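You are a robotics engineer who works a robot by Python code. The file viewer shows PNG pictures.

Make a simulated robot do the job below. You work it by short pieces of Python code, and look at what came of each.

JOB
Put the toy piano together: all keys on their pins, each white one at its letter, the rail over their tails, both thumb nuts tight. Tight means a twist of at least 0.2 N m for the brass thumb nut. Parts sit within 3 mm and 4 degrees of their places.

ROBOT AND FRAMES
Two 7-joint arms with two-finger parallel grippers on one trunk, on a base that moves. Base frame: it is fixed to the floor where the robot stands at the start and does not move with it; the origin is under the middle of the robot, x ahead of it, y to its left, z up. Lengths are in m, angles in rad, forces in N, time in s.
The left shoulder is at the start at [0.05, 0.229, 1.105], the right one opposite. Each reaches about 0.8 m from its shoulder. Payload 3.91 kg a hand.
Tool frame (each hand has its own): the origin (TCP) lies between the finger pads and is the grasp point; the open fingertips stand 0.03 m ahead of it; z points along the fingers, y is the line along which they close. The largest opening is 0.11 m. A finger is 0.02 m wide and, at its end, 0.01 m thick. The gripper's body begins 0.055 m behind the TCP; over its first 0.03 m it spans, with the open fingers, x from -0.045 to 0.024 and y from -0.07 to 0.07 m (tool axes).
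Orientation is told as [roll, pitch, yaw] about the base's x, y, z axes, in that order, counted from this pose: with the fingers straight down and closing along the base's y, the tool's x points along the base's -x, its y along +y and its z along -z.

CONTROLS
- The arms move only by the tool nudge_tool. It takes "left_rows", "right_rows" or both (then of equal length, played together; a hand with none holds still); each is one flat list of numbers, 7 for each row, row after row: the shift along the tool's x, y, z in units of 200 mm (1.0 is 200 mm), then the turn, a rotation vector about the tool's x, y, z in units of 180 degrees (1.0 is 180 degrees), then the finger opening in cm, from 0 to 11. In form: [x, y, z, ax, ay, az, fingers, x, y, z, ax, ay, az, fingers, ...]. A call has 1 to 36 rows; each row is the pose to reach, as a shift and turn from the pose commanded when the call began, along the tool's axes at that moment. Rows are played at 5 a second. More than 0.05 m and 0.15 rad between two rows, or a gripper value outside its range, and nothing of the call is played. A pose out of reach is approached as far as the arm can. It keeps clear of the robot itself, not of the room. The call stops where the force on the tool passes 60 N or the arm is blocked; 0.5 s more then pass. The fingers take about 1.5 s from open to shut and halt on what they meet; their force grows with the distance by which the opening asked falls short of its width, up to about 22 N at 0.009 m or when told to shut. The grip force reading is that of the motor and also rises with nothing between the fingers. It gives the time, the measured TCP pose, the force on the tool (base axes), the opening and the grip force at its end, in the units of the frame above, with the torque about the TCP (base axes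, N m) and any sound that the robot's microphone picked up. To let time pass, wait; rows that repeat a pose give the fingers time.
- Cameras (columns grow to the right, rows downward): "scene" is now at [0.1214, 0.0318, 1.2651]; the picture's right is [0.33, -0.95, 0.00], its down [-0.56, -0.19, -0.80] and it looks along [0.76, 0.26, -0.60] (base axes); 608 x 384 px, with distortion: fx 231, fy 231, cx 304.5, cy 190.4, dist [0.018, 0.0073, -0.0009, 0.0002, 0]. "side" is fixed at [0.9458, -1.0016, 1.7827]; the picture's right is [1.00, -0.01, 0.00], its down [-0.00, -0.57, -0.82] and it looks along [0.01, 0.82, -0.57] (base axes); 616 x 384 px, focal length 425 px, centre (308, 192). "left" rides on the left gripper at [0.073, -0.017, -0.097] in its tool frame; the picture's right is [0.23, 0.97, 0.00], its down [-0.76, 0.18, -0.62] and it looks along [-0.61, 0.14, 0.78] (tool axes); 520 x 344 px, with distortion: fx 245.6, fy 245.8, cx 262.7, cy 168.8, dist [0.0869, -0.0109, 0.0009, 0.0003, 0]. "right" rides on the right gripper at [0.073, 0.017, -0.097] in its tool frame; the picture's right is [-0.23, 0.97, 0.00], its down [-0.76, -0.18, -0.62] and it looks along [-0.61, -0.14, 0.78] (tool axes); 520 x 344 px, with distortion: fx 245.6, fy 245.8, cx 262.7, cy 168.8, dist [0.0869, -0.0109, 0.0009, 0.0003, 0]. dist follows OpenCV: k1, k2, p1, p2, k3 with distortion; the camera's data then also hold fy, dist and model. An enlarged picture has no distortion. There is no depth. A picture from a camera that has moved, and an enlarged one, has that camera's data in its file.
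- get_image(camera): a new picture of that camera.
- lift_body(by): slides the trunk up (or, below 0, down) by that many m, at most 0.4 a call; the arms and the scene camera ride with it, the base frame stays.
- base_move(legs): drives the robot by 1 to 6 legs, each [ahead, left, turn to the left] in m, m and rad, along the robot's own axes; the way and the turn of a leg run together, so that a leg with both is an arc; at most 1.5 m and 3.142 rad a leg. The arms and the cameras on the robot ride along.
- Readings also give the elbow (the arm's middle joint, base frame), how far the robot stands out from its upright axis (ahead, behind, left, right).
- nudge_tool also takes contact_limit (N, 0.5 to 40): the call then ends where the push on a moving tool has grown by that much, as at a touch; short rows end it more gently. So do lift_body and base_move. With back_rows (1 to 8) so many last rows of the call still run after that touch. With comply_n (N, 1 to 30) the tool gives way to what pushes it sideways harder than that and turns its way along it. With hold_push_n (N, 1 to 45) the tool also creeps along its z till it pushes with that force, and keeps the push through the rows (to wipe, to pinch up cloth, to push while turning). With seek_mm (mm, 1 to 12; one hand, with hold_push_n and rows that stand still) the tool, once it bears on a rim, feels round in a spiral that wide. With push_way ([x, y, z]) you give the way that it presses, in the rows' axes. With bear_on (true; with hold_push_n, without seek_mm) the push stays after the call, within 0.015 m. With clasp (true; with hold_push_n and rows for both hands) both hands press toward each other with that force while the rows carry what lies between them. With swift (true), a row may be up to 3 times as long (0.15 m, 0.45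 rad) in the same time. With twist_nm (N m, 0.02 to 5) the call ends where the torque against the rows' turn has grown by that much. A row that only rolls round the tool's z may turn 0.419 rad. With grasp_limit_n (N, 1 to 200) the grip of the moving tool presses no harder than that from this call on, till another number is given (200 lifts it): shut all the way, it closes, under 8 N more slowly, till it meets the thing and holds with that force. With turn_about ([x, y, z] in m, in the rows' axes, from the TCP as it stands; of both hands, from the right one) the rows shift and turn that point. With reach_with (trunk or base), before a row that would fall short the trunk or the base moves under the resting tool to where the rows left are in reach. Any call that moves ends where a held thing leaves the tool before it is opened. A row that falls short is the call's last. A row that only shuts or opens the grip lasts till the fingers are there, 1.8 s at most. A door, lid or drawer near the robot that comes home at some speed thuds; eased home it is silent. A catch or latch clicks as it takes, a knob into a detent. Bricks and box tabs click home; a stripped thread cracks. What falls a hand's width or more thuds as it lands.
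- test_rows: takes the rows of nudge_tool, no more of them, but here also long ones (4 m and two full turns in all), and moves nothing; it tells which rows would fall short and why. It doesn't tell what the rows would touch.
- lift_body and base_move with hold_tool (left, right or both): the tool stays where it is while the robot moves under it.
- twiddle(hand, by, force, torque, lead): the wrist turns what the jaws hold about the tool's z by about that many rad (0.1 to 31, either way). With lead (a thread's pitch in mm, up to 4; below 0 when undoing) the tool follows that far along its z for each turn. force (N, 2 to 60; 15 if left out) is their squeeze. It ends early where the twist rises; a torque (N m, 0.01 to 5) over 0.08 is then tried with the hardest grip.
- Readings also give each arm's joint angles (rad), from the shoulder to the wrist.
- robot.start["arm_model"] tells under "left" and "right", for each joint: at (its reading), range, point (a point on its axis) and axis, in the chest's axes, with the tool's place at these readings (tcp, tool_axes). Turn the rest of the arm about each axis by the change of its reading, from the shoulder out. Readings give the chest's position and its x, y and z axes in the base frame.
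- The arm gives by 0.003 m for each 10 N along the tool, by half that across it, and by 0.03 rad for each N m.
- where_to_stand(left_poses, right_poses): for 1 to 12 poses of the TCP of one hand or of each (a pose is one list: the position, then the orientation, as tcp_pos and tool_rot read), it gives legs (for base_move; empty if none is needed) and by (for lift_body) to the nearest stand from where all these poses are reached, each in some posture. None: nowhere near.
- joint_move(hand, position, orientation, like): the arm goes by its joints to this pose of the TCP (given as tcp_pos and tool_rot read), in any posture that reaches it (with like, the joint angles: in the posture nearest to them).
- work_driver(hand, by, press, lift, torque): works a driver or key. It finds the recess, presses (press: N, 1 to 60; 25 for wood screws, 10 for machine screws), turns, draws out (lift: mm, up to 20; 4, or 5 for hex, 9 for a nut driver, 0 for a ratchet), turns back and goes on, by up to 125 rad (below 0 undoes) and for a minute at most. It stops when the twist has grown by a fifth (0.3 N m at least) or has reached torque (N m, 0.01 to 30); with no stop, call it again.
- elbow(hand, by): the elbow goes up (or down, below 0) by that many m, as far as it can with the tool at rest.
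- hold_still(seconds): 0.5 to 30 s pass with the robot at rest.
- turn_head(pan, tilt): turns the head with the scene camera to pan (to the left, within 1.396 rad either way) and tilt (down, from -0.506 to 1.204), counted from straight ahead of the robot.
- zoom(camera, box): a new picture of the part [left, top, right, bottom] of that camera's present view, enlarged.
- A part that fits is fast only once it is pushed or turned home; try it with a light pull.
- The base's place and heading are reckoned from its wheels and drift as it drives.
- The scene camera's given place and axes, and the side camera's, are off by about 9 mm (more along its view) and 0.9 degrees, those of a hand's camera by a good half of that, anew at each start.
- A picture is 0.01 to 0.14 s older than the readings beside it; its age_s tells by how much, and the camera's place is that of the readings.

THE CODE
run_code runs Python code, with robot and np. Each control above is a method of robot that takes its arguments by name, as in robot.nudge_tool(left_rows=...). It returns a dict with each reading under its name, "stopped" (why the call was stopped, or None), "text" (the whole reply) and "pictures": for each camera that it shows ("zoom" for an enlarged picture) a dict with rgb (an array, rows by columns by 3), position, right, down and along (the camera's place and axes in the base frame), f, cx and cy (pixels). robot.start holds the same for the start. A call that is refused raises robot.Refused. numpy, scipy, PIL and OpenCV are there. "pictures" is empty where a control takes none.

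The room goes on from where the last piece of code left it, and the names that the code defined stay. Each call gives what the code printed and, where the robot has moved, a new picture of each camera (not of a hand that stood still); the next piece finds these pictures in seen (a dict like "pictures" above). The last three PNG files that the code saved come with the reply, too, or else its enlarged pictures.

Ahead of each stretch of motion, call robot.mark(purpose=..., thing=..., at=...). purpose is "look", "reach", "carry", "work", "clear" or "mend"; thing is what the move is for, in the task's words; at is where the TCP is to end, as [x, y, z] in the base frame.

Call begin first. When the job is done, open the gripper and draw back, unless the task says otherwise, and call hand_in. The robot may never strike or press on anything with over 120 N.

Request:
begin()

```text
The code runs in /workdir/runs/start0.
time_s: 0.0
left_tcp_pos: [0.2444, 0.2543, 1.2121]
left_tool_rot: [-0.001, -0.001, 0.0]
left_ft_force: [0.8, 0.1, -0.3]
left_wrist_torque: [0.02, -0.01, 0.01]
left_width: 0.1098
left_grasp_force: 0.1
left_joint angles: [0.106, 2.258, 0.719, 2.03, -0.552, 1.819, -2.307]
left_elbow: [0.0437, 0.46, 1.3146]
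right_tcp_pos: [0.286, 0.0343, 1.1995]
right_tool_rot: [0.001, 0.0, 0.001]
right_ft_force: [0.3, -0.2, 0.5]
right_wrist_torque: [0.01, 0.0, 0.05]
right_width: 0.1099
right_grasp_force: 0.1
right_joint angles: [2.033, 0.061, -1.089, 1.6, -1.04, 2.011, -1.365]
right_elbow: [0.3268, -0.2314, 1.2507]
trunk travel left (down, up): [-0.325, 0.178]
robot x, y, heading: [0.0024, 0.0026, 0.001]
stands out: [0.389, 0.295, 0.534, 0.295]
chest position: [-0.0001, -0.0001, 1.1039]
chest axes: [[1.0, 0.0, 0.0], [0.0, 1.0, 0.0], [0.0, 0.0, 1.0]]
head pan, tilt: [0.332, 0.639]
at 0 s; pictures: scene, right, left, side
```

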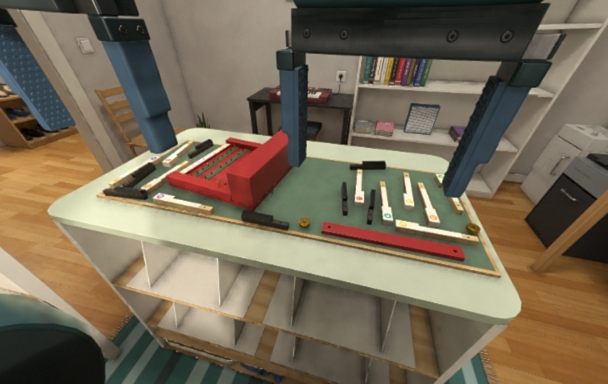

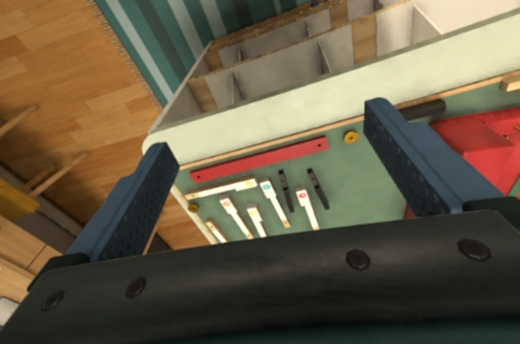

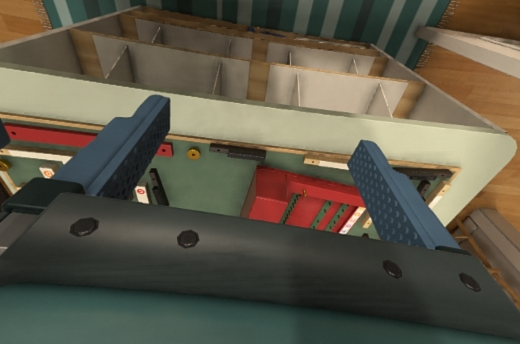

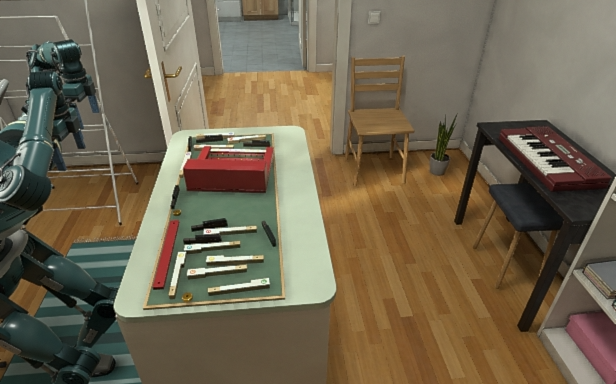

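```python
from PIL import Image
import json
print({k:(v if k not in('pictures','arm_model','text') else '...') for k,v in robot.start.items()})
print(robot.start['arm_model'])
for k,p in robot.start['pictures'].items():
    print(k,{a:(b if a!='rgb' else b.shape) for a,b in p.items()})
z=robot.zoom(camera='scene',box=[90,110,310,240])
z=robot.zoom(camera='scene',box=[290,140,510,280])
z=robot.zoom(camera='side',box=[140,110,320,220])
```

```text
{'stopped': None, 'text': '...', 'time_s': 0.0, 'left_tcp_pos': [0.2444, 0.2543, 1.2121], 'left_tool_rot': [-0.001, -0.001, 0.0], 'left_ft_force': [0.8, 0.1, -0.3], 'left_wrist_torque': [0.02, -0.01, 0.01], 'left_width': 0.1098, 'left_grasp_force': 0.1, 'left_joint angles': [0.106, 2.258, 0.719, 2.03, -0.552, 1.819, -2.307], 'left_elbow': [0.0437, 0.46, 1.3146], 'right_tcp_pos': [0.286, 0.0343, 1.1995], 'right_tool_rot': [0.001, 0.0, 0.001], 'right_ft_force': [0.3, -0.2, 0.5], 'right_wrist_torque': [0.01, 0.0, 0.05], 'right_width': 0.1099, 'right_grasp_force': 0.1, 'right_joint angles': [2.033, 0.061, -1.089, 1.6, -1.04, 2.011, -1.365], 'right_elbow': [0.3268, -0.2314, 1.2507], 'trunk travel left (down, up)': [-0.325, 0.178], 'robot x, y, heading': [0.0024, 0.0026, 0.001], 'stands out': [0.389, 0.295, 0.534, 0.295], 'chest position': [-0.0001, -0.0001, 1.1039], 'chest axes': [[1.0, 0.0, 0.0], [0.0, 1.0, 0.0], [0.0, 0.0, 1.0]], 'head pan, tilt': [0.332, 0.639], 'pictures': '...', 'arm_model': '...'}
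{'left': {'at': [0.10647, 2.25898, 0.7196, 2.03034, -0.55117, 1.81828, -2.30785], 'range': [[-1.15192, 2.96706], [-0.40143, 2.56563], [-2.56563, 2.56563], [0.03491, 2.51327], [-2.86234, 2.86234], [-2.00713, 2.00713], [-3.00197, 3.00197]], 'point': [[0.05, 0.1646, 0.0], [0.05, 0.229, 0.0], [0.0437, 0.3008, 0.0587], [0.043, 0.4601, 0.2075], [0.1105, 0.4013, 0.2475], [0.2434, 0.2549, 0.2975], [0.2434, 0.2549, 0.2425]], 'axis': [[0.0, -1.0, 0.0], [0.9943, 0.0, 0.1062], [0.0674, -0.7724, -0.6315], [0.717, 0.4777, -0.5077], [-0.6517, 0.7178, -0.2451], [0.7403, 0.6722, 0.0001], [-0.0002, 0.0001, 1.0]], 'slides': [False, False, False, False, False, False, False], 'tcp': [0.2435, 0.2549, 0.1075], 'tool_axes': [[-1.0, -0.0002, -0.0002], [-0.0002, 1.0, -0.0001], [0.0002, -0.0001, -1.0]]}, 'right': {'at': [2.03278, 0.06196, -1.08909, 1.60134, -1.04022, 2.00992, -1.36555], 'range': [[-1.15192, 2.96706], [-0.40143, 2.56563], [-2.56563, 2.56563], [0.03491, 2.51327], [-2.86234, 2.86234], [-2.00713, 2.00713], [-3.00197, 3.00197]], 'point': [[0.05, -0.1646, 0.0], [0.05, -0.229, 0.0], [0.1331, -0.2348, 0.0414], [0.3238, -0.2305, 0.1467], [0.3238, -0.1461, 0.1967], [0.2862, 0.0346, 0.2835], [0.2862, 0.0346, 0.2285]], 'axis': [[0.0, -1.0, 0.0], [0.4458, 0.0, -0.8951], [0.8934, -0.0618, 0.4449], [-0.4207, -0.4625, 0.7805], [-0.1847, 0.886, 0.4254], [-0.979, -0.2039, -0.0002], [0.0002, 0.0003, -1.0]], 'slides': [False, False, False, False, False, False, False], 'tcp': [0.2862, 0.0347, 0.0935], 'tool_axes': [[-1.0, -0.0001, -0.0002], [-0.0001, 1.0, 0.0003], [0.0002, 0.0003, -1.0]]}}
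scene {'position': array([0.1214, 0.0318, 1.2651]), 'right': array([ 0.3261, -0.9453,  0.    ]), 'down': array([-0.5632, -0.1943, -0.8032]), 'along': array([ 0.7593,  0.2619, -0.5958]), 'f': 231.0, 'cx': 304.5, 'cy': 190.4, 'fy': 231.0, 'dist': array([ 0.018 ,  0.0073, -0.0009,  0.0002,  0.    ]), 'model': 'radial', 'age_s': 0.088, 'rgb': (384, 608, 3)}
right {'position': array([0.2123, 0.0512, 1.2949]), 'right': array([2.261e-01, 9.741e-01, 4.000e-04]), 'down': array([ 0.7623, -0.1772,  0.6225]), 'along': array([ 0.6065, -0.1404, -0.7826]), 'f': 245.6, 'cx': 262.7, 'cy': 168.8, 'fy': 245.8, 'dist': array([ 0.0869, -0.0109,  0.0009,  0.0003,  0.    ]), 'model': 'radial', 'age_s': 0.103, 'rgb': (344, 520, 3)}
left {'position': array([0.1709, 0.2385, 1.3094]), 'right': array([-0.2265,  0.974 , -0.0012]), 'down': array([0.7618, 0.178 , 0.6229]), 'along': array([ 0.6069,  0.1401, -0.7823]), 'f': 245.6, 'cx': 262.7, 'cy': 168.8, 'fy': 245.8, 'dist': array([ 0.0869, -0.0109,  0.0009,  0.0003,  0.    ]), 'model': 'radial', 'age_s': 0.108, 'rgb': (344, 520, 3)}
side {'position': array([ 0.9458, -1.0016,  1.7827]), 'right': array([ 1.    , -0.0071,  0.    ]), 'down': array([-0.0041, -0.5713, -0.8207]), 'along': array([ 0.0058,  0.8207, -0.5713]), 'f': 424.7, 'cx': 308.0, 'cy': 192.0, 'age_s': 0.094, 'rgb': (384, 616, 3)}
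at 0 s; pictures: 002_zoom.png, 003_zoom.png, 004_zoom.png
```

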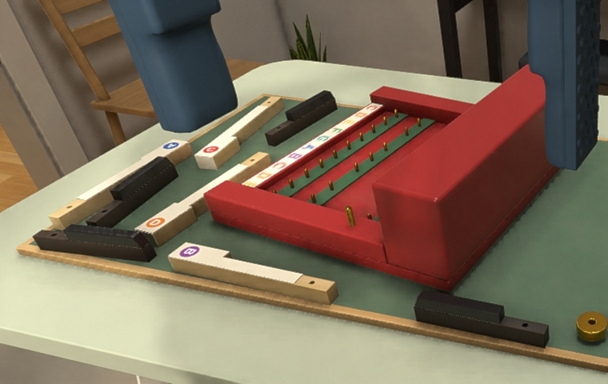

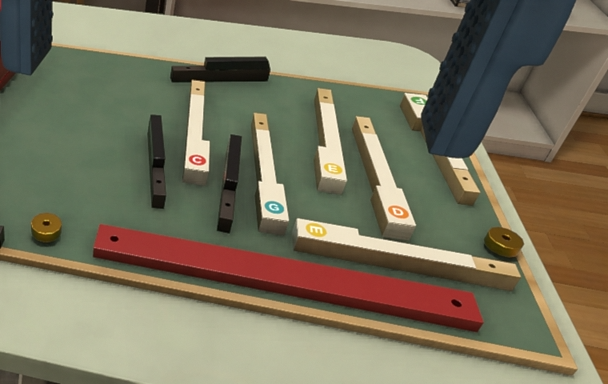

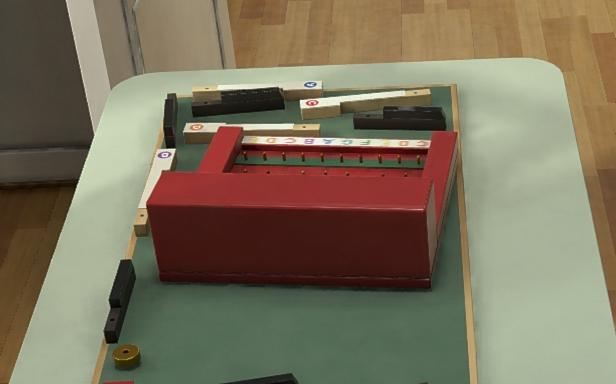

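```python
import cv2, numpy as np
from scipy.spatial.transform import Rotation as Rot
np.set_printoptions(precision=4,suppress=True)
def ray(p,u,v):
    if 'dist' in p and p['dist'] is not None and np.any(p['dist']):
        K=np.array([[p['f'],0,p['cx']],[0,p.get('fy',p['f']),p['cy']],[0,0,1.]])
        x,y=cv2.undistortPoints(np.array([[[u,v]]],float),K,np.array(p['dist'],float))[0,0]
    else:
        x=(u-p['cx'])/p['f']; y=(v-p['cy'])/p.get('fy',p['f'])
    d=np.array(p['along'])+x*np.array(p['right'])+y*np.array(p['down'])
    return np.array(p['position'],float),d/np.linalg.norm(d)
def onz(p,u,v,z):
    o,d=ray(p,u,v); return o+d*(z-o[2])/d[2]
def proj(p,X):
    X=np.atleast_2d(np.array(X,float))-p['position']
    c=np.stack([X@p['right'],X@p['down'],X@p['along']],1)
    x=c[:,0]/c[:,2];y=c[:,1]/c[:,2]
    if 'dist' in p and p['dist'] is not None and np.any(p['dist']):
        k1,k2,p1,p2,k3=p['dist'];r2=x*x+y*y;f=1+k1*r2+k2*r2*r2+k3*r2**3
        x,y=x*f+2*p1*x*y+p2*(r2+2*x*x),y*f+p1*(r2+2*y*y)+2*p2*x*y
    return np.stack([p['f']*x+p['cx'],p.get('fy',p['f'])*y+p['cy']],1)
def tri(obs):
    A=np.zeros((3,3));b=np.zeros(3);rs=[]
    for p,u,v in obs:
        o,d=ray(p,u,v);M=np.eye(3)-np.outer(d,d);A+=M;b+=M@o;rs.append((o,M))
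    X=np.linalg.solve(A,b)
    return X,[float(np.linalg.norm(M@(X-o))) for o,M in rs]
def Z(cam,box):
    return robot.zoom(camera=cam,box=[int(b) for b in box])['pictures']['zoom']
def save(p,name,s=1):
    im=p['rgb'] if isinstance(p,dict) else p
    if s!=1: im=cv2.resize(im,None,fx=s,fy=s,interpolation=cv2.INTER_CUBIC)
    Image.fromarray(im).save(name)
zs={}
zs['a']=Z('scene',[160,125,265,191])
zs['b']=Z('side',[170,120,280,189])
zs['c']=Z('side',[140,200,310,310])
print({a:(b if a!='rgb' else b.shape) for a,b in zs['a'].items()})
for k in 'abc': save(zs[k],f'z{k}.png',2)
```

```text
{'position': array([0.1214, 0.0318, 1.2651]), 'right': array([ 0.3261, -0.9453,  0.    ]), 'down': array([-0.5632, -0.1943, -0.8032]), 'along': array([ 0.7593,  0.2619, -0.5958]), 'f': 1347.0, 'cx': 836.9, 'cy': 380.1, 'age_s': 0.088, 'rgb': (384, 608, 3)}
at 0 s; pictures: za.png, zb.png, zc.png
```

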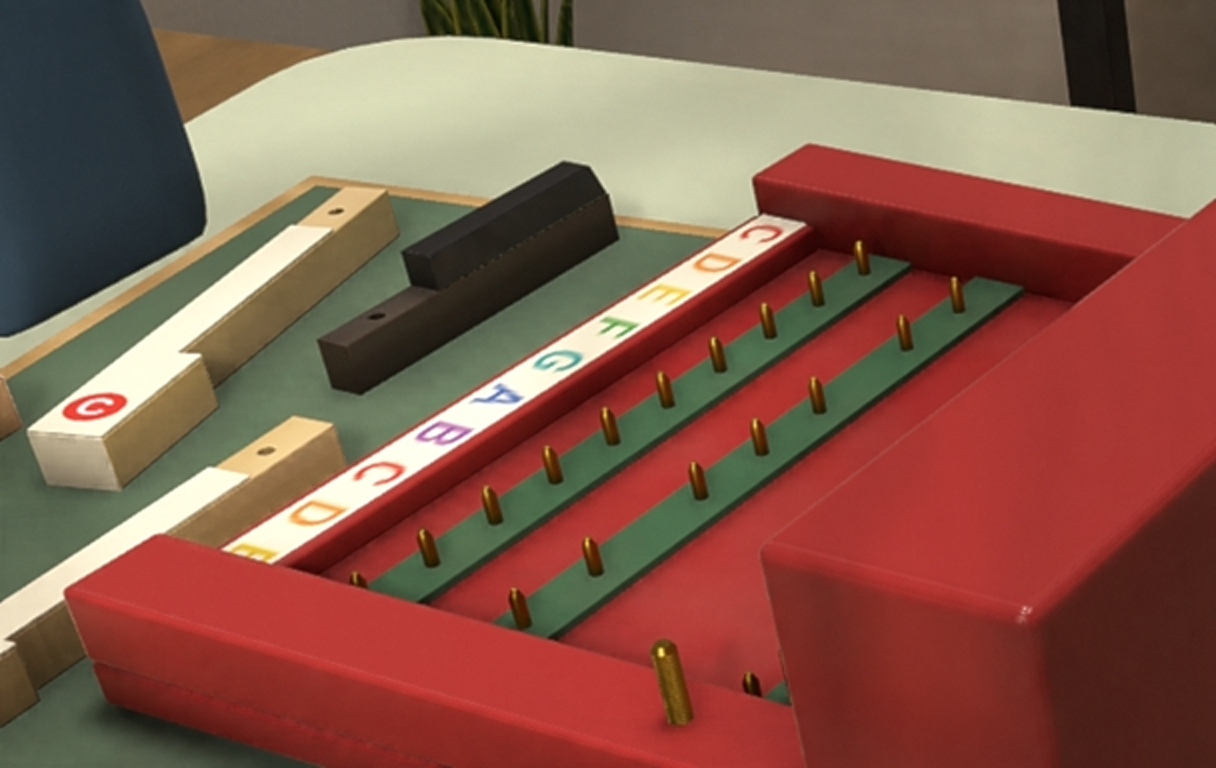

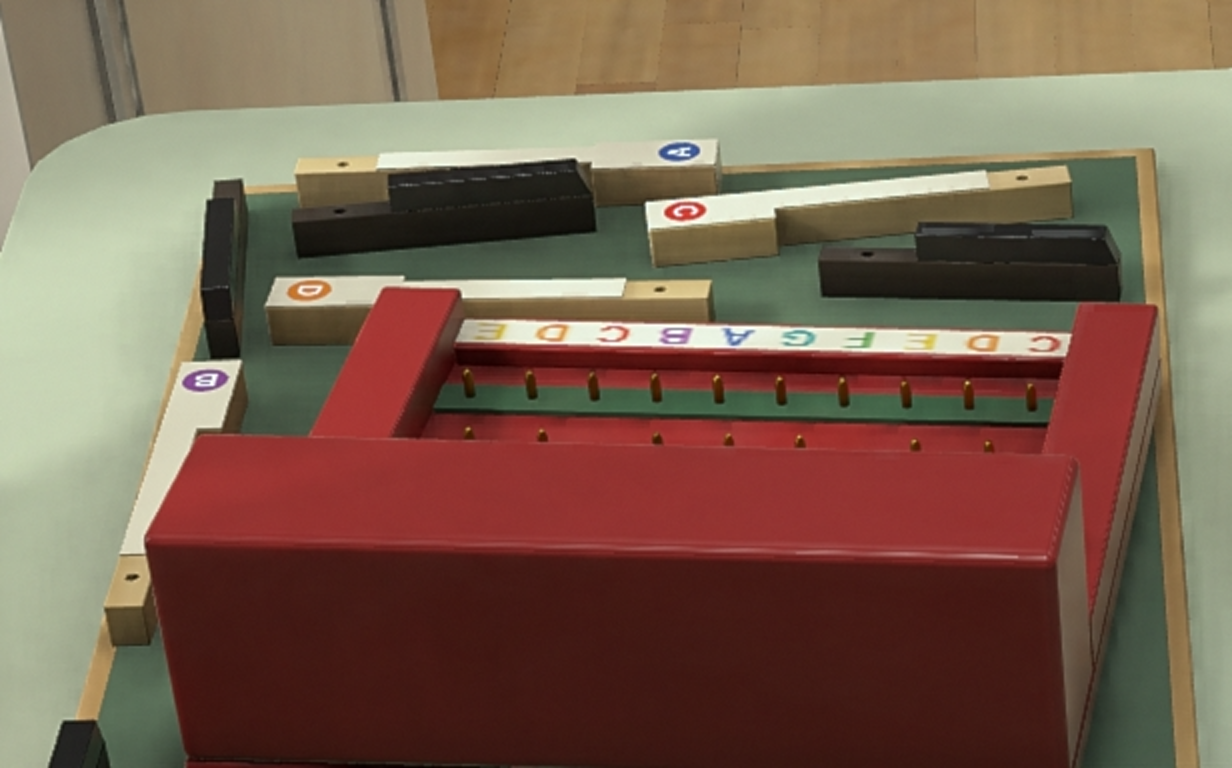

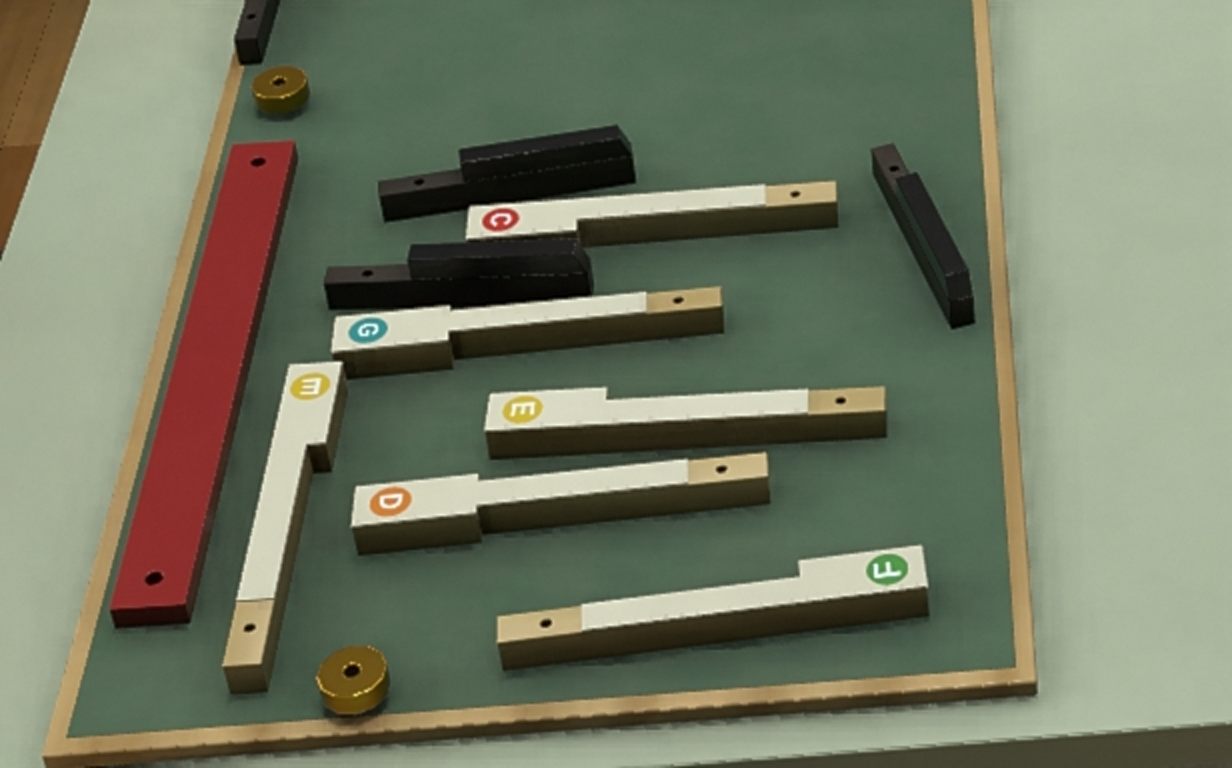

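```python
def T2(k1,p1,k2,p2):
    return tri([(zs[k1],(p1[0]-.5)/2,(p1[1]-.5)/2),(zs[k2],(p2[0]-.5)/2,(p2[1]-.5)/2)])
A=[(860,241),(814,271),(767,303),(715,338),(661,372),(607,408),(549,446),(488,487),(425,530),(357,573)]
B=[(1031,384),(968,381),(905,379),(842,378),(780,376),(717,374),(655,373),(592,372),(530,371),(468,369)]
for a,b in zip(A,B): print(T2('a',a,'b',b))
print('black')
for a,b in zip([(955,277),(903,315),(815,378),(757,419),(696,463),(590,538),(515,588)],[(988,441),(915,439),(799,435),(728,433),(657,432),(542,429),(469,428)]): print(T2('a',a,'b',b))
print('holeC',T2('a',(336,211),'b',(1021,178)))
print('holeblack',T2('a',(375,316),'b',(866,254)))
print('holeD',T2('a',(266,451),'b',(660,289)))
print('matcorner',T2('a',(312,177),'b',(1153,149)))
print('cheek',T2('a',(808,144),'b',(1158,306)),T2('a',(752,178),'b',(1080,304)),T2('a',(67,592),'b',(383,288)),T2('a',(163,534),'b',(460,290)))
print('box',T2('a',(764,548),'b',(197,436)),T2('a',(1024,614),'b',(147,542)))
zs['d']=Z('scene',[310,160,410,223]);zs['e']=Z('scene',[390,180,510,256]);zs['f']=Z('scene',[95,140,215,216])
for k in 'def': save(zs[k],f'z{k}.png',2)
```

```text
(array([0.7668, 0.5254, 0.9015]), [0.006767607191631358, 0.006767607191631498])
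(array([0.7433, 0.5265, 0.9022]), [0.006878985387110061, 0.006878985387109838])
(array([0.7199, 0.5272, 0.9026]), [0.006958569596305127, 0.0069585695963049424])
(array([0.6963, 0.5289, 0.9023]), [0.006860956411146404, 0.0068609564111465895])
(array([0.6731, 0.5305, 0.9025]), [0.0066763276544506605, 0.0066763276544503855])
(array([0.6496, 0.5312, 0.9031]), [0.006673563933041589, 0.00667356393304149])
(array([0.6264, 0.5324, 0.9032]), [0.00645355810795173, 0.0064535581079516674])
(array([0.6028, 0.5335, 0.9032]), [0.006329977127644441, 0.006329977127644169])
(array([0.5796, 0.5346, 0.9032]), [0.006281590401671663, 0.006281590401671825])
(array([0.5563, 0.536 , 0.9035]), [0.006080754986897311, 0.006080754986897444])
black
(array([0.7544, 0.4841, 0.9016]), [0.006628281348028519, 0.00662828134802841])
(array([0.7276, 0.4855, 0.9016]), [0.006697779785160739, 0.006697779785160767])
(array([0.6851, 0.4877, 0.9021]), [0.0067891222029939705, 0.006789122202993839])
(array([0.6591, 0.4891, 0.9024]), [0.006710266320879609, 0.0067102663208796435])
(array([0.633 , 0.4904, 0.9023]), [0.006548368147507599, 0.006548368147507615])
(array([0.5908, 0.4924, 0.9028]), [0.006368798598379625, 0.006368798598379865])
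(array([0.5639, 0.4941, 0.903 ]), [0.005810222754841069, 0.005810222754840996])
holeC (array([0.7474, 0.7122, 0.8911]), [0.006178227486473444, 0.006178227486473344])
holeblack (array([0.6914, 0.6493, 0.8907]), [0.005953090892277415, 0.005953090892277336])
holeD (array([0.6143, 0.6211, 0.8908]), [0.005840489093796374, 0.005840489093796459])
matcorner (array([0.7965, 0.7715, 0.8735]), [0.00644800805934969, 0.006448008059349525])
cheek (array([0.8116, 0.5725, 0.9083]), [0.006768770963443796, 0.006768770963443751]) (array([0.7821, 0.5734, 0.9088]), [0.006698384386790977, 0.006698384386791054]) (array([0.5164, 0.5856, 0.9113]), [0.005631428344600078, 0.005631428344600012]) (array([0.5459, 0.5842, 0.911 ]), [0.005706679667754744, 0.0057066796677548715])
box (array([0.5056, 0.3646, 0.9758]), [0.005871176817084026, 0.005871176817084166]) (array([0.503 , 0.3024, 0.9737]), [0.004979685857151205, 0.004979685857151516])
at 0 s; pictures: zd.png, ze.png, zf.png
```

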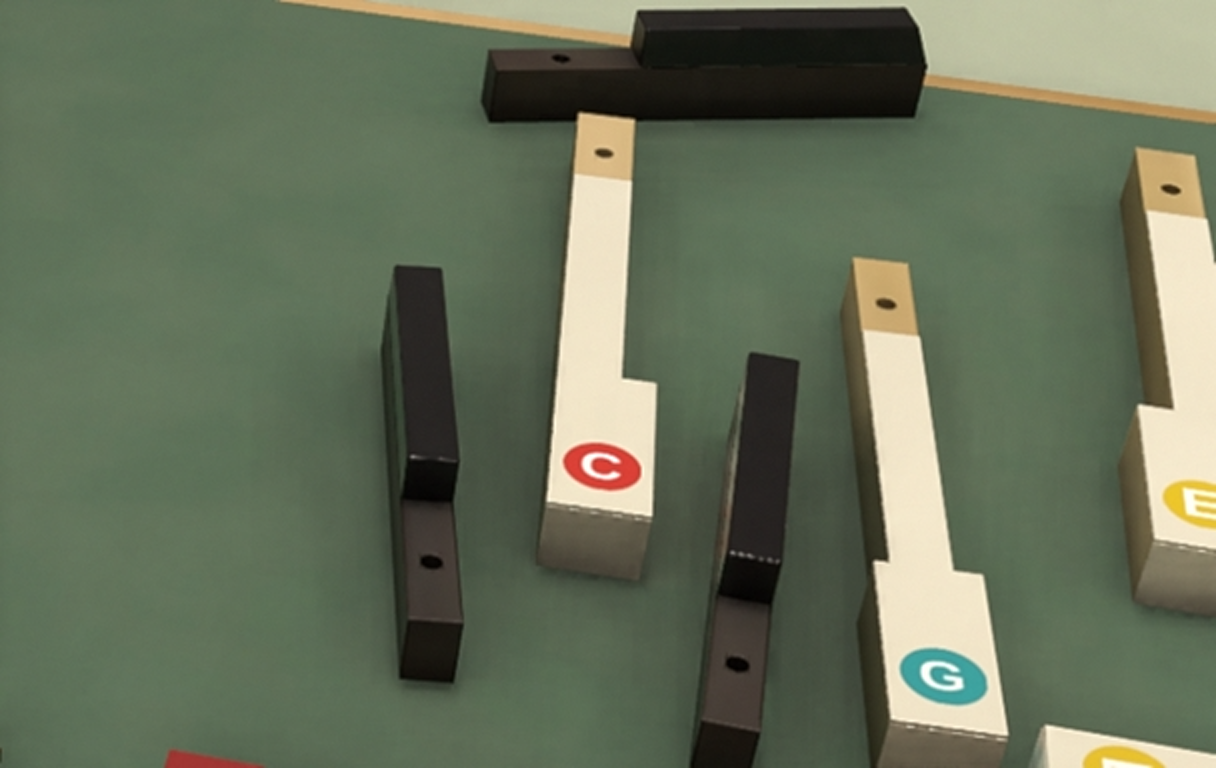

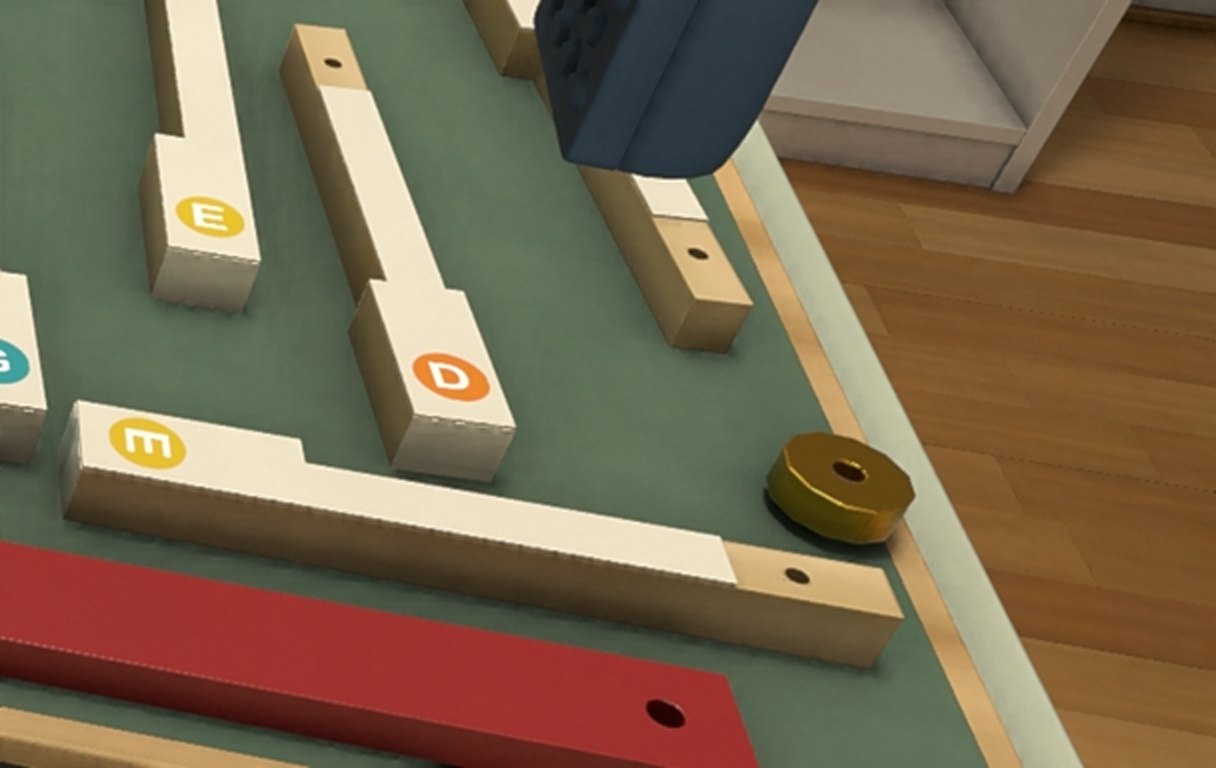

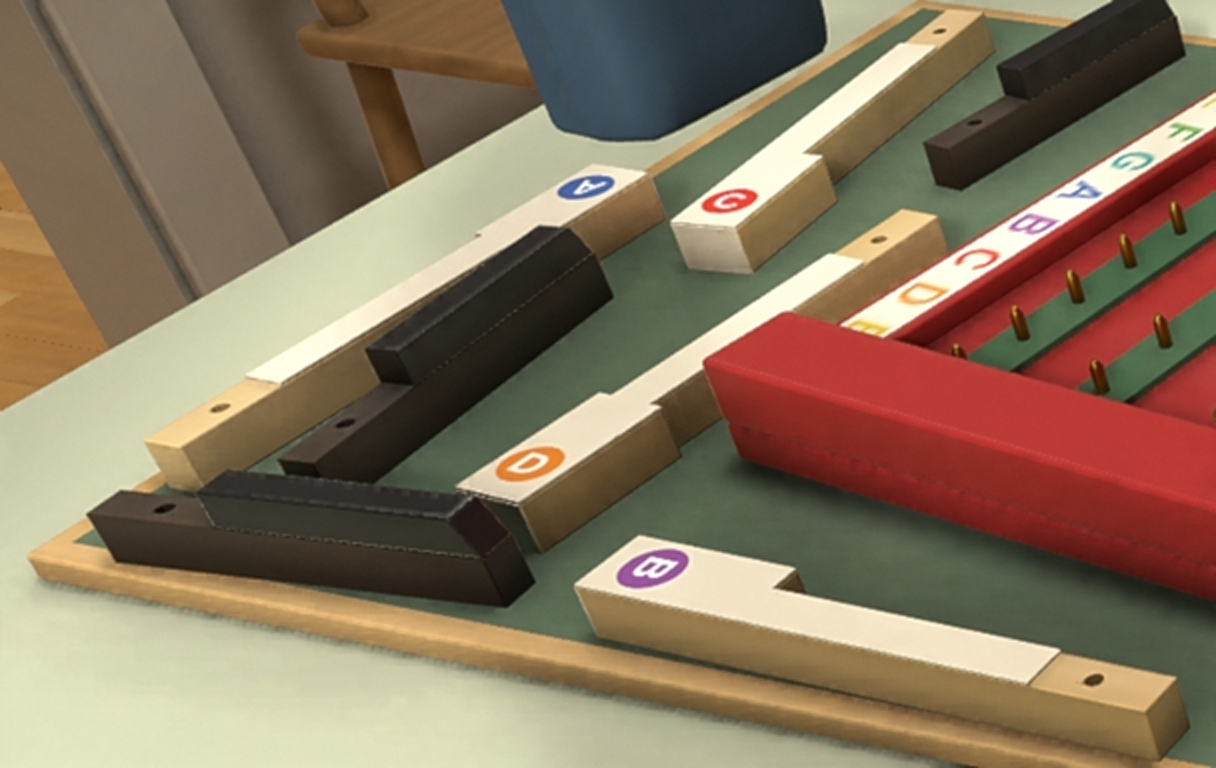

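```python
S=robot.start['pictures']['scene'];SD=robot.start['pictures']['side']
for uv in [(55,215),(150,237),(300,270),(500,312),(520,300),(445,160),(200,128)]:
    print('scene',uv,onz(S,*uv,0.87))
for uv in [(116,300),(140,222),(171,140),(335,290),(303,130),(225,309),(240,128)]:
    print('side',uv,onz(SD,*uv,0.87))
print('floor', [onz(S,*uv,0.0) for uv in [(140,362),(470,383)]])
def P(k,u,v,z): return onz(zs[k],(u-.5)/2,(v-.5)/2,z)
for n,(u,v) in dict(Ca=(795,194),G=(678,300),Ea=(840,401),Da=(721,469),F=(545,623),Eb=(249,628),k1=(419,182),k2=(367,273),k3=(894,168),k4=(251,16)).items(): print(n,P('c',u,v,0.891))
for n,(u,v) in dict(Ca=(604,153),G=(885,303),Ea=(1170,189),k1=(431,562),k2=(737,664),k3=(561,58)).items(): print(n,P('d',u,v,0.891))
z=Z('side',[0,30,200,384]);save(z,'s1.png',2)
z=Z('scene',[0,200,300,384]);save(z,'s2.png',2)
import inspect
print([a for a in dir(robot) if not a.startswith('_')])
```

```text
scene (55, 215) [0.3294 0.7493 0.87  ]
scene (150, 237) [0.3462 0.4753 0.87  ]
scene (300, 270) [0.3747 0.1285 0.87  ]
scene (500, 312) [ 0.4105 -0.2108  0.87  ]
scene (520, 300) [ 0.4458 -0.2488  0.87  ]
scene (445, 160) [ 0.9492 -0.1957  0.87  ]
scene (200, 128) [0.9149 0.7999 0.87  ]
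side (116, 300) [ 0.4224 -0.2075  0.87  ]
side (140, 222) [0.3801 0.1343 0.87  ]
side (171, 140) [0.3327 0.7294 0.87  ]
side (335, 290) [ 1.0279 -0.1756  0.87  ]
side (303, 130) [0.9349 0.8262 0.87  ]
side (225, 309) [ 0.7275 -0.2408  0.87  ]
side (240, 128) [0.6324 0.8497 0.87  ]
floor [array([0.2538, 0.8668, 0.    ]), array([ 0.6582, -0.5298,  0.    ])]
Ca [0.7651 0.0758 0.891 ]
G [0.7203 0.0017 0.891 ]
Ea [ 0.799  -0.0638  0.891 ]
Da [ 0.7528 -0.1044  0.891 ]
F [ 0.6936 -0.1892  0.891 ]
Eb [ 0.577 -0.191  0.891]
k1 [0.5867 0.0859 0.891 ]
k2 [0.5765 0.0211 0.891 ]
k3 [0.8101 0.0947 0.891 ]
k4 [0.4736 0.2193 0.891 ]
Ca [0.7384 0.0684 0.891 ]
G [ 0.6943 -0.0023  0.891 ]
Ea [ 0.7669 -0.0646  0.891 ]
k1 [0.5693 0.079  0.891 ]
k2 [0.5584 0.0165 0.891 ]
k3 [0.7818 0.0858 0.891 ]
['Refused', 'start']
at 0 s; pictures: s1.png, s2.png
```

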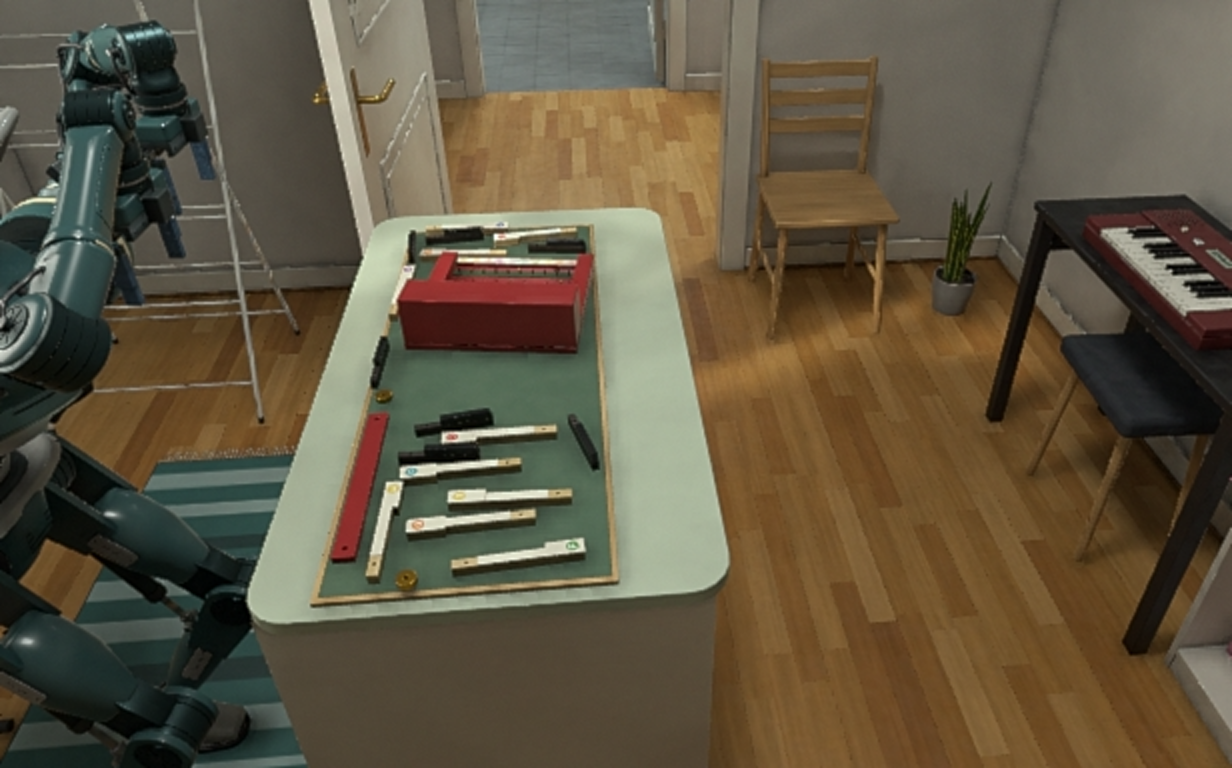

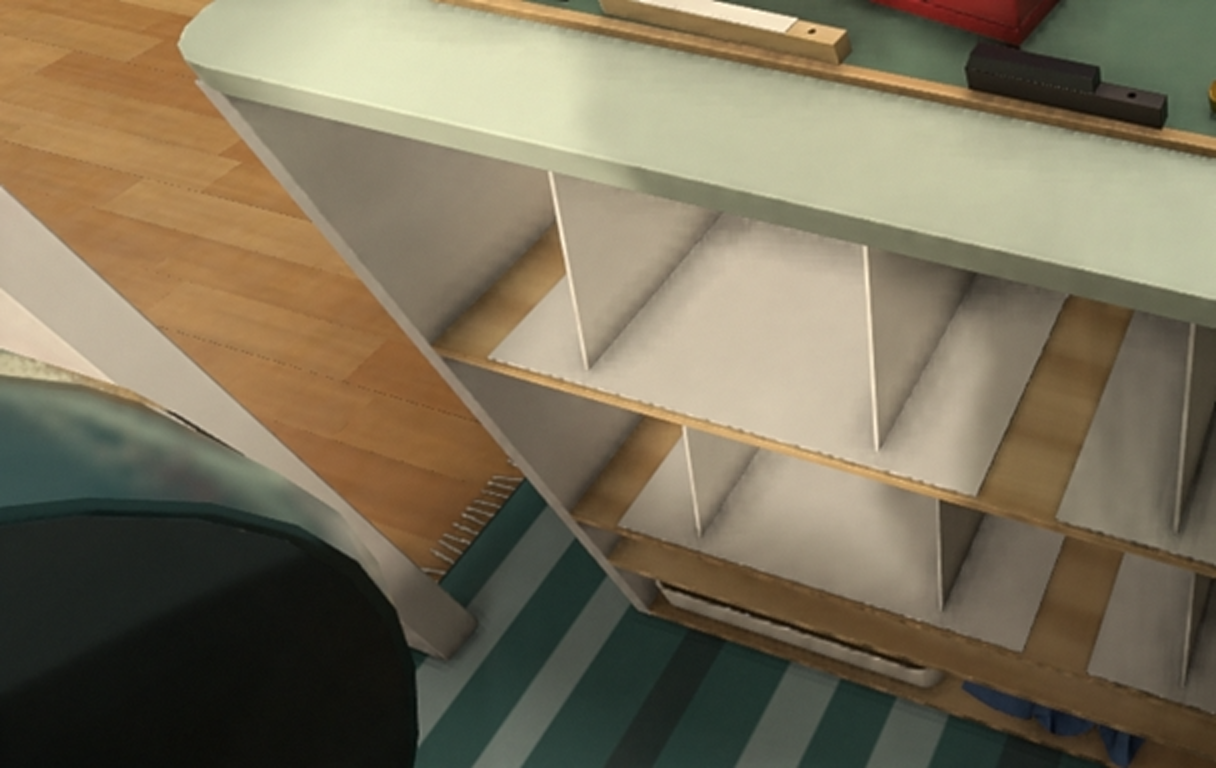

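```python
h=np.pi/2
tests={'piano':[[0.765,0.47,0.94,0,0,h],[0.55,0.47,0.94,0,0,h],[0.79,0.40,0.94,0,0,h]],
'all':[[0.765,0.47,0.94,0,0,h],[0.79,0.40,0.94,0,0,h],[0.72,-0.18,0.915,0,0,0],[0.68,0.70,0.915,0,0,0],[0.44,0.69,0.915,0,0,h],[0.47,0.25,0.915,0,0,h]],
'right':[[0.765,0.47,0.94,0,0,h],[0.79,0.40,0.94,0,0,h],[0.72,-0.18,0.915,0,0,0],[0.47,0.25,0.915,0,0,h]]}
for k,v in tests.items():
    for hand in ['right','left']:
        try:
            r=robot.where_to_stand(**{hand+'_poses':v}); print(k,hand,r['text'])
        except Exception as e: print(k,hand,e)
L=robot.start['pictures']['left']
print(onz(L,445,35,0),onz(zs['a'],0,0,0))
z=Z('left',[340,0,520,120]);save(z,'s1.png',2)
z=Z('side',[0,60,130,200]);save(z,'s2.png',2)
z=Z('right',[0,0,260,280]);save(z,'s3.png',2)
```

```text
piano right legs: [[0.075, 0.075, 0.0], [0.0, 0.0, 1.571]]
by: 0.0
piano left legs: [[0.075, 0.075, 0.0], [0.0, 0.0, -0.524]]
by: 0.0
all right legs: None
by: None
all left legs: None
by: None
right right legs: [[0.075, 0.075, 0.0], [0.0, 0.0, 1.571]]
by: 0.1
right left legs: None
by: None
[0.2375 1.1057 0.    ] [2.5739 3.13   0.    ]
at 0 s; pictures: scene, side, s1.png, s2.png, s3.png
```

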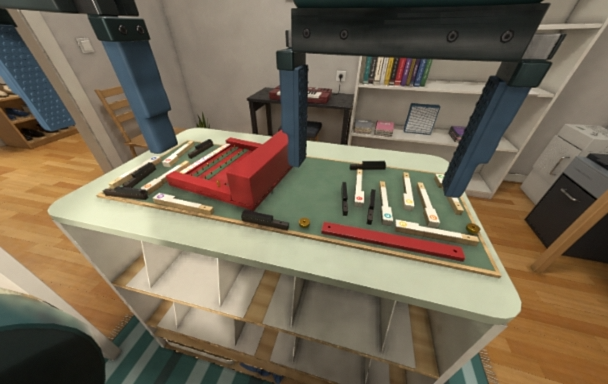

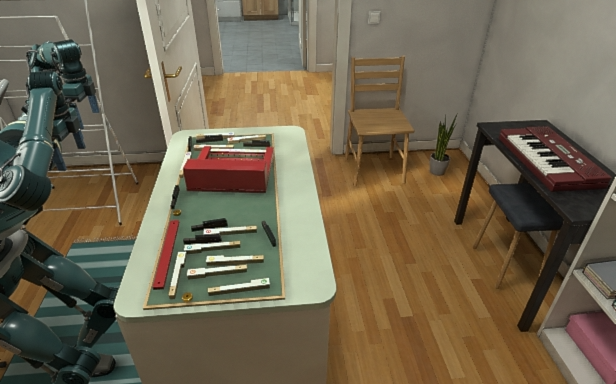

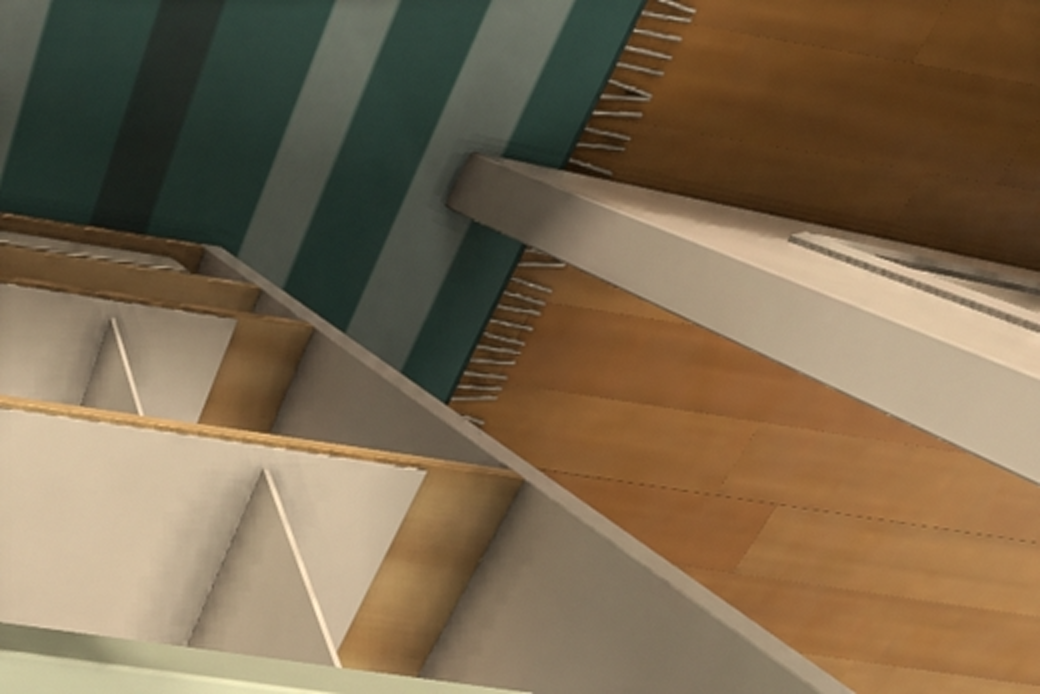

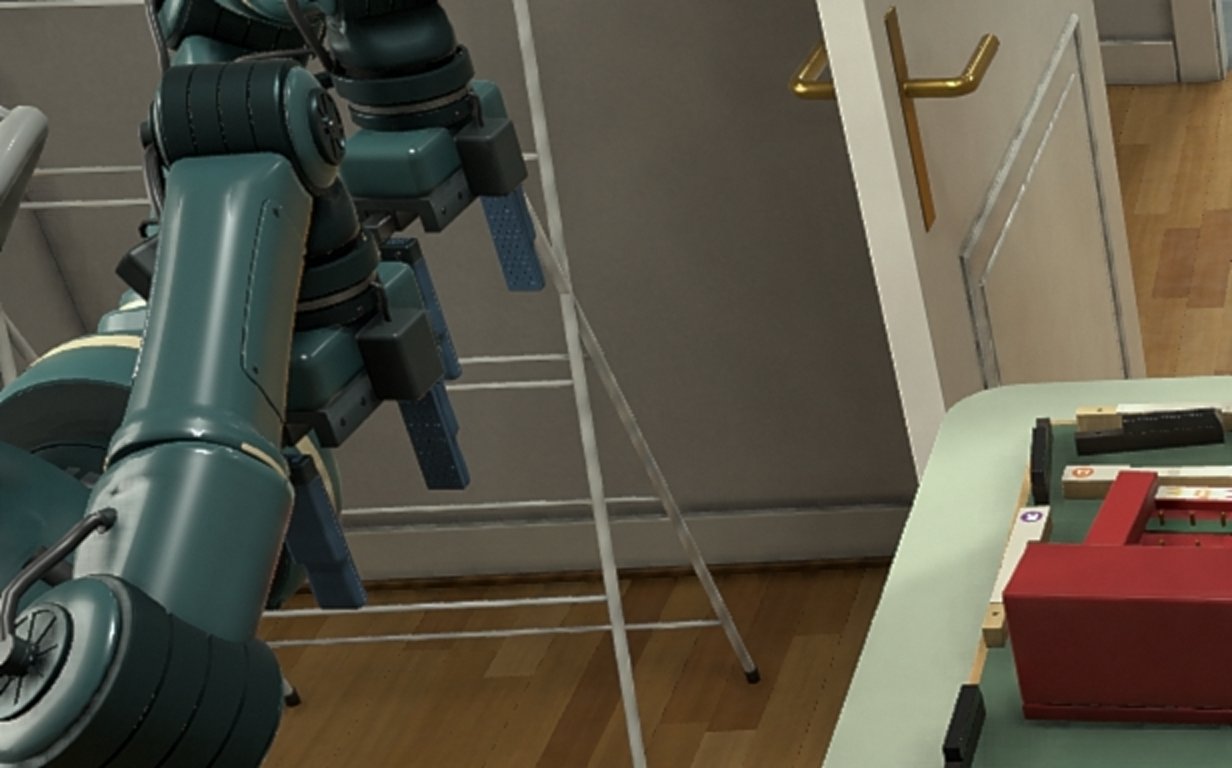

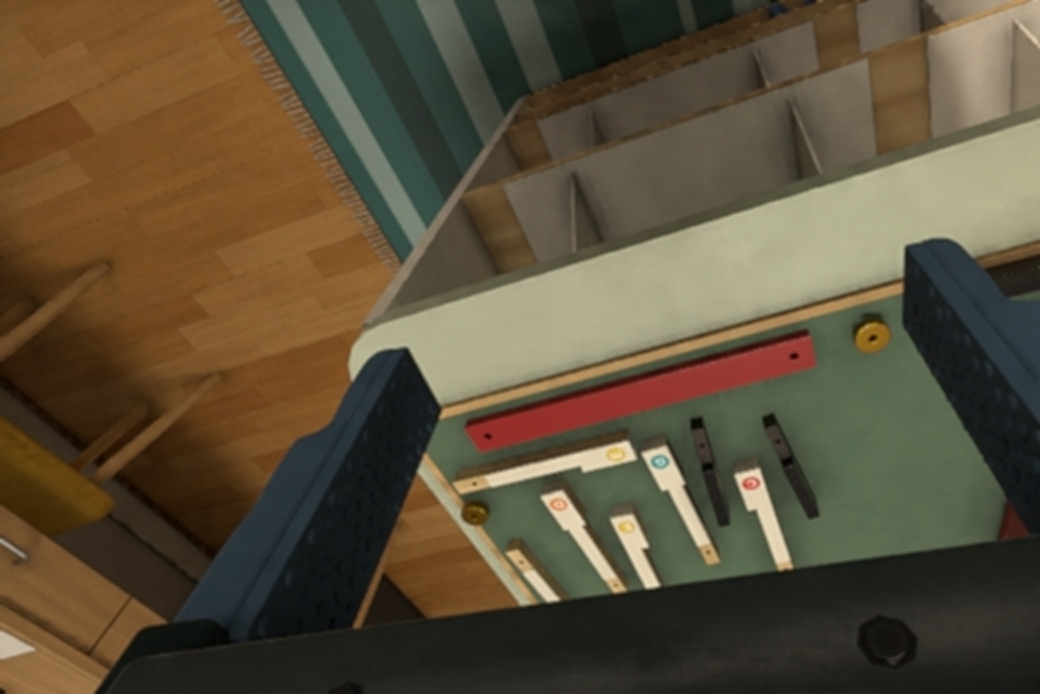

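```python
from scipy.optimize import least_squares
AM=robot.start['arm_model']
R0=np.diag([-1.,1,-1])
def Rtool(rpy): return Rot.from_euler('xyz',rpy).as_matrix()@R0
def Rz(a): return Rot.from_euler('z',a).as_matrix()
def fk(hand,q):
    m=AM[hand];R=np.eye(3);t=np.zeros(3);pts=[]
    for i in range(7):
        p=np.array(m['point'][i]);a=np.array(m['axis'][i]);a=a/np.linalg.norm(a)
        pts.append(R@p+t)
        Ri=Rot.from_rotvec(a*(q[i]-m['at'][i])).as_matrix()
        t=t+R@(p-Ri@p);R=R@Ri
    return R@np.array(m['tcp'])+t,R@np.array(m['tool_axes']).T,np.array(pts)
def ik(hand,pos,R,stand,q0):
    Rb=Rz(stand[2]);c=np.array([stand[0],stand[1],stand[3]])
    pl=Rb.T@(np.array(pos)-c);Rl=Rb.T@R
    rg=np.array(AM[hand]['range'])
    def f(q):
        p,Rq,pts=fk(hand,q)
        return np.r_[(p-pl)*10,Rot.from_matrix(Rl.T@Rq).as_rotvec()*2,0.003*(q-q0)]
    s=least_squares(f,np.clip(q0,rg[:,0]+.06,rg[:,1]-.06),bounds=(rg[:,0]+.05,rg[:,1]-.05),max_nfev=60)
    p,Rq,pts=fk(hand,s.x)
    return s.x,np.linalg.norm(s.fun[:6])/10,Rb@pts[3]+c
q0=np.array(robot.start['right_joint angles'])
print(fk('right',q0)[0],fk('right',np.array([0,0,0,0.0,0,0,0])))
d2r=np.pi/180
targets={'C1':([0.765,0.46,0.935],90),'E2':([0.555,0.47,0.935],90),'stud':([0.79,0.40,0.95],90),'F':([0.71,-0.18,0.915],0),'Ea':([0.72,-0.06,0.915],180),'Ca':([0.69,0.07,0.915],180),'k3':([0.79,0.05,0.93],-80),'k4':([0.46,0.26,0.93],90),'Eb':([0.56,-0.14,0.915],90),'Cb':([0.69,0.70,0.915],190),'k5':([0.73,0.65,0.93],0),'A':([0.53,0.75,0.915],0),'k7':([0.44,0.68,0.93],-90)}
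for stand in [(0.065,0.2,1.3,1.12),(0.055,0.4,1.3,1.12)]:
    print(stand)
    for k,(p,y) in targets.items():
        best=None
        for q7 in (-2,0,2):
            qq=np.array([1.2,1.2,-0.5,0.8,-0.5,1.3,q7])
            q,e,el=ik('right',p,Rtool([0,0,y*d2r]),stand,qq)
            if best is None or e<best[1]-1e-4: best=(q,e,el)
        print(k,y,np.round(best[0],2),round(best[1],4),np.round(best[2],2))
```

```text
[0.2862 0.0348 0.0936] (array([ 0.05  , -0.2288, -0.8   ]), array([[-1.    ,  0.    ,  0.    ],
       [ 0.    ,  1.    ,  0.0003],
       [-0.    ,  0.0003, -1.    ]]), array([[ 0.05  , -0.1646,  0.    ],
       [ 0.05  , -0.229 ,  0.    ],
       [ 0.05  , -0.229 , -0.093 ],
       [ 0.07  , -0.229 , -0.31  ],
       [ 0.0501, -0.229 , -0.406 ],
       [ 0.05  , -0.2289, -0.61  ],
       [ 0.0501, -0.2289, -0.665 ]]))
(0.065, 0.2, 1.3, 1.12)
C1 90 [-0.76  2.15  0.07  1.11 -0.8   1.17  2.49] 0.0001 [0.58 0.24 1.23]
E2 90 [ 1.01  1.37 -0.92  1.92 -1.64  1.7  -2.9 ] 0.0 [0.61 0.18 1.09]
stud 90 [-0.53  2.1  -0.17  1.14 -0.78  1.18  2.38] 0.0 [0.58 0.21 1.24]
F 0 [ 1.85  2.52 -1.37  1.03 -1.96  1.75  2.89] 0.0 [ 0.43 -0.09  1.06]
Ea 180 [ 0.93  2.44 -1.85  1.42 -0.88  1.02  0.01] 0.0 [ 0.46 -0.05  1.25]
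Ca 180 [ 0.34  2.43 -1.61  1.81 -0.51  0.67  0.11] 0.0 [0.49 0.06 1.33]
k3 -80 [ 0.73  2.21 -1.57  1.3  -0.85  1.1  -1.54] 0.0 [0.52 0.01 1.25]
k4 90 [ 0.14  2.52 -0.82  2.46 -0.89  0.68  2.85] 0.0465 [0.48 0.12 1.36]
Eb 90 [ 0.22  2.33 -2.44  1.76 -2.51 -0.74 -2.95] 0.0 [0.51 0.07 1.32]
Cb 190 [ 1.58  0.44 -2.12  0.13 -1.04  1.43  0.8 ] 0.0247 [0.49 0.43 1.11]
k5 0 [ 1.57  0.54 -1.54  0.13 -1.61  1.52 -2.25] 0.0154 [0.51 0.41 1.12]
A 0 [ 1.54  0.27 -1.54  0.31 -1.6   1.55 -1.8 ] 0.0 [0.44 0.46 1.11]
k7 -90 [ 1.4   0.62 -1.29  1.28 -1.76  1.71  0.36] 0.0 [0.53 0.39 1.08]
(0.055, 0.4, 1.3, 1.12)
C1 90 [-0.7   2.52 -1.08  1.46 -2.66 -0.9  -1.73] 0.0 [0.52 0.49 1.3 ]
E2 90 [ 0.18  2.52 -0.94  2.33 -0.97  0.63  2.75] 0.0 [0.47 0.3  1.36]
stud 90 [-0.65  2.42 -1.23  1.35 -2.65 -0.99 -1.85] 0.0 [0.54 0.46 1.29]
F 0 [ 1.66  2.29 -1.14  0.13 -2.09  1.34  2.27] 0.0693 [0.47 0.14 1.11]
Ea 180 [ 1.7   2.15 -0.9   0.13 -2.35  1.57 -0.76] 0.007 [0.5  0.16 1.11]
Ca 180 [ 1.08  2.52 -1.93  1.29 -0.95  1.11 -0.15] 0.0 [0.42 0.13 1.23]
k3 -80 [ 1.45  2.11 -1.75  0.45 -1.28  1.51 -2.12] 0.0 [0.52 0.18 1.13]
k4 90 [-0.98  2.44 -1.79  2.46  1.35  1.14 -0.27] 0.0201 [0.54 0.51 1.25]
Eb 90 [ 1.93  2.52 -0.55  0.57 -2.81  1.83  0.57] 0.0031 [0.41 0.11 1.05]
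Cb 190 [ 1.09  1.23 -0.96  1.31 -1.76  1.68  1.14] 0.0 [0.6  0.42 1.08]
k5 0 [ 1.09  1.36 -0.96  1.28 -1.7   1.67 -1.96] 0.0 [0.6  0.38 1.09]
A 0 [ 1.16  1.1  -1.08  1.68 -1.74  1.71 -1.31] 0.0 [0.59 0.46 1.07]
k7 -90 [ 1.04  1.19 -0.96  2.13 -1.67  1.77  0.61] 0.0 [0.59 0.43 1.06]
at 0 s; pictures: none, as the robot has not moved
```

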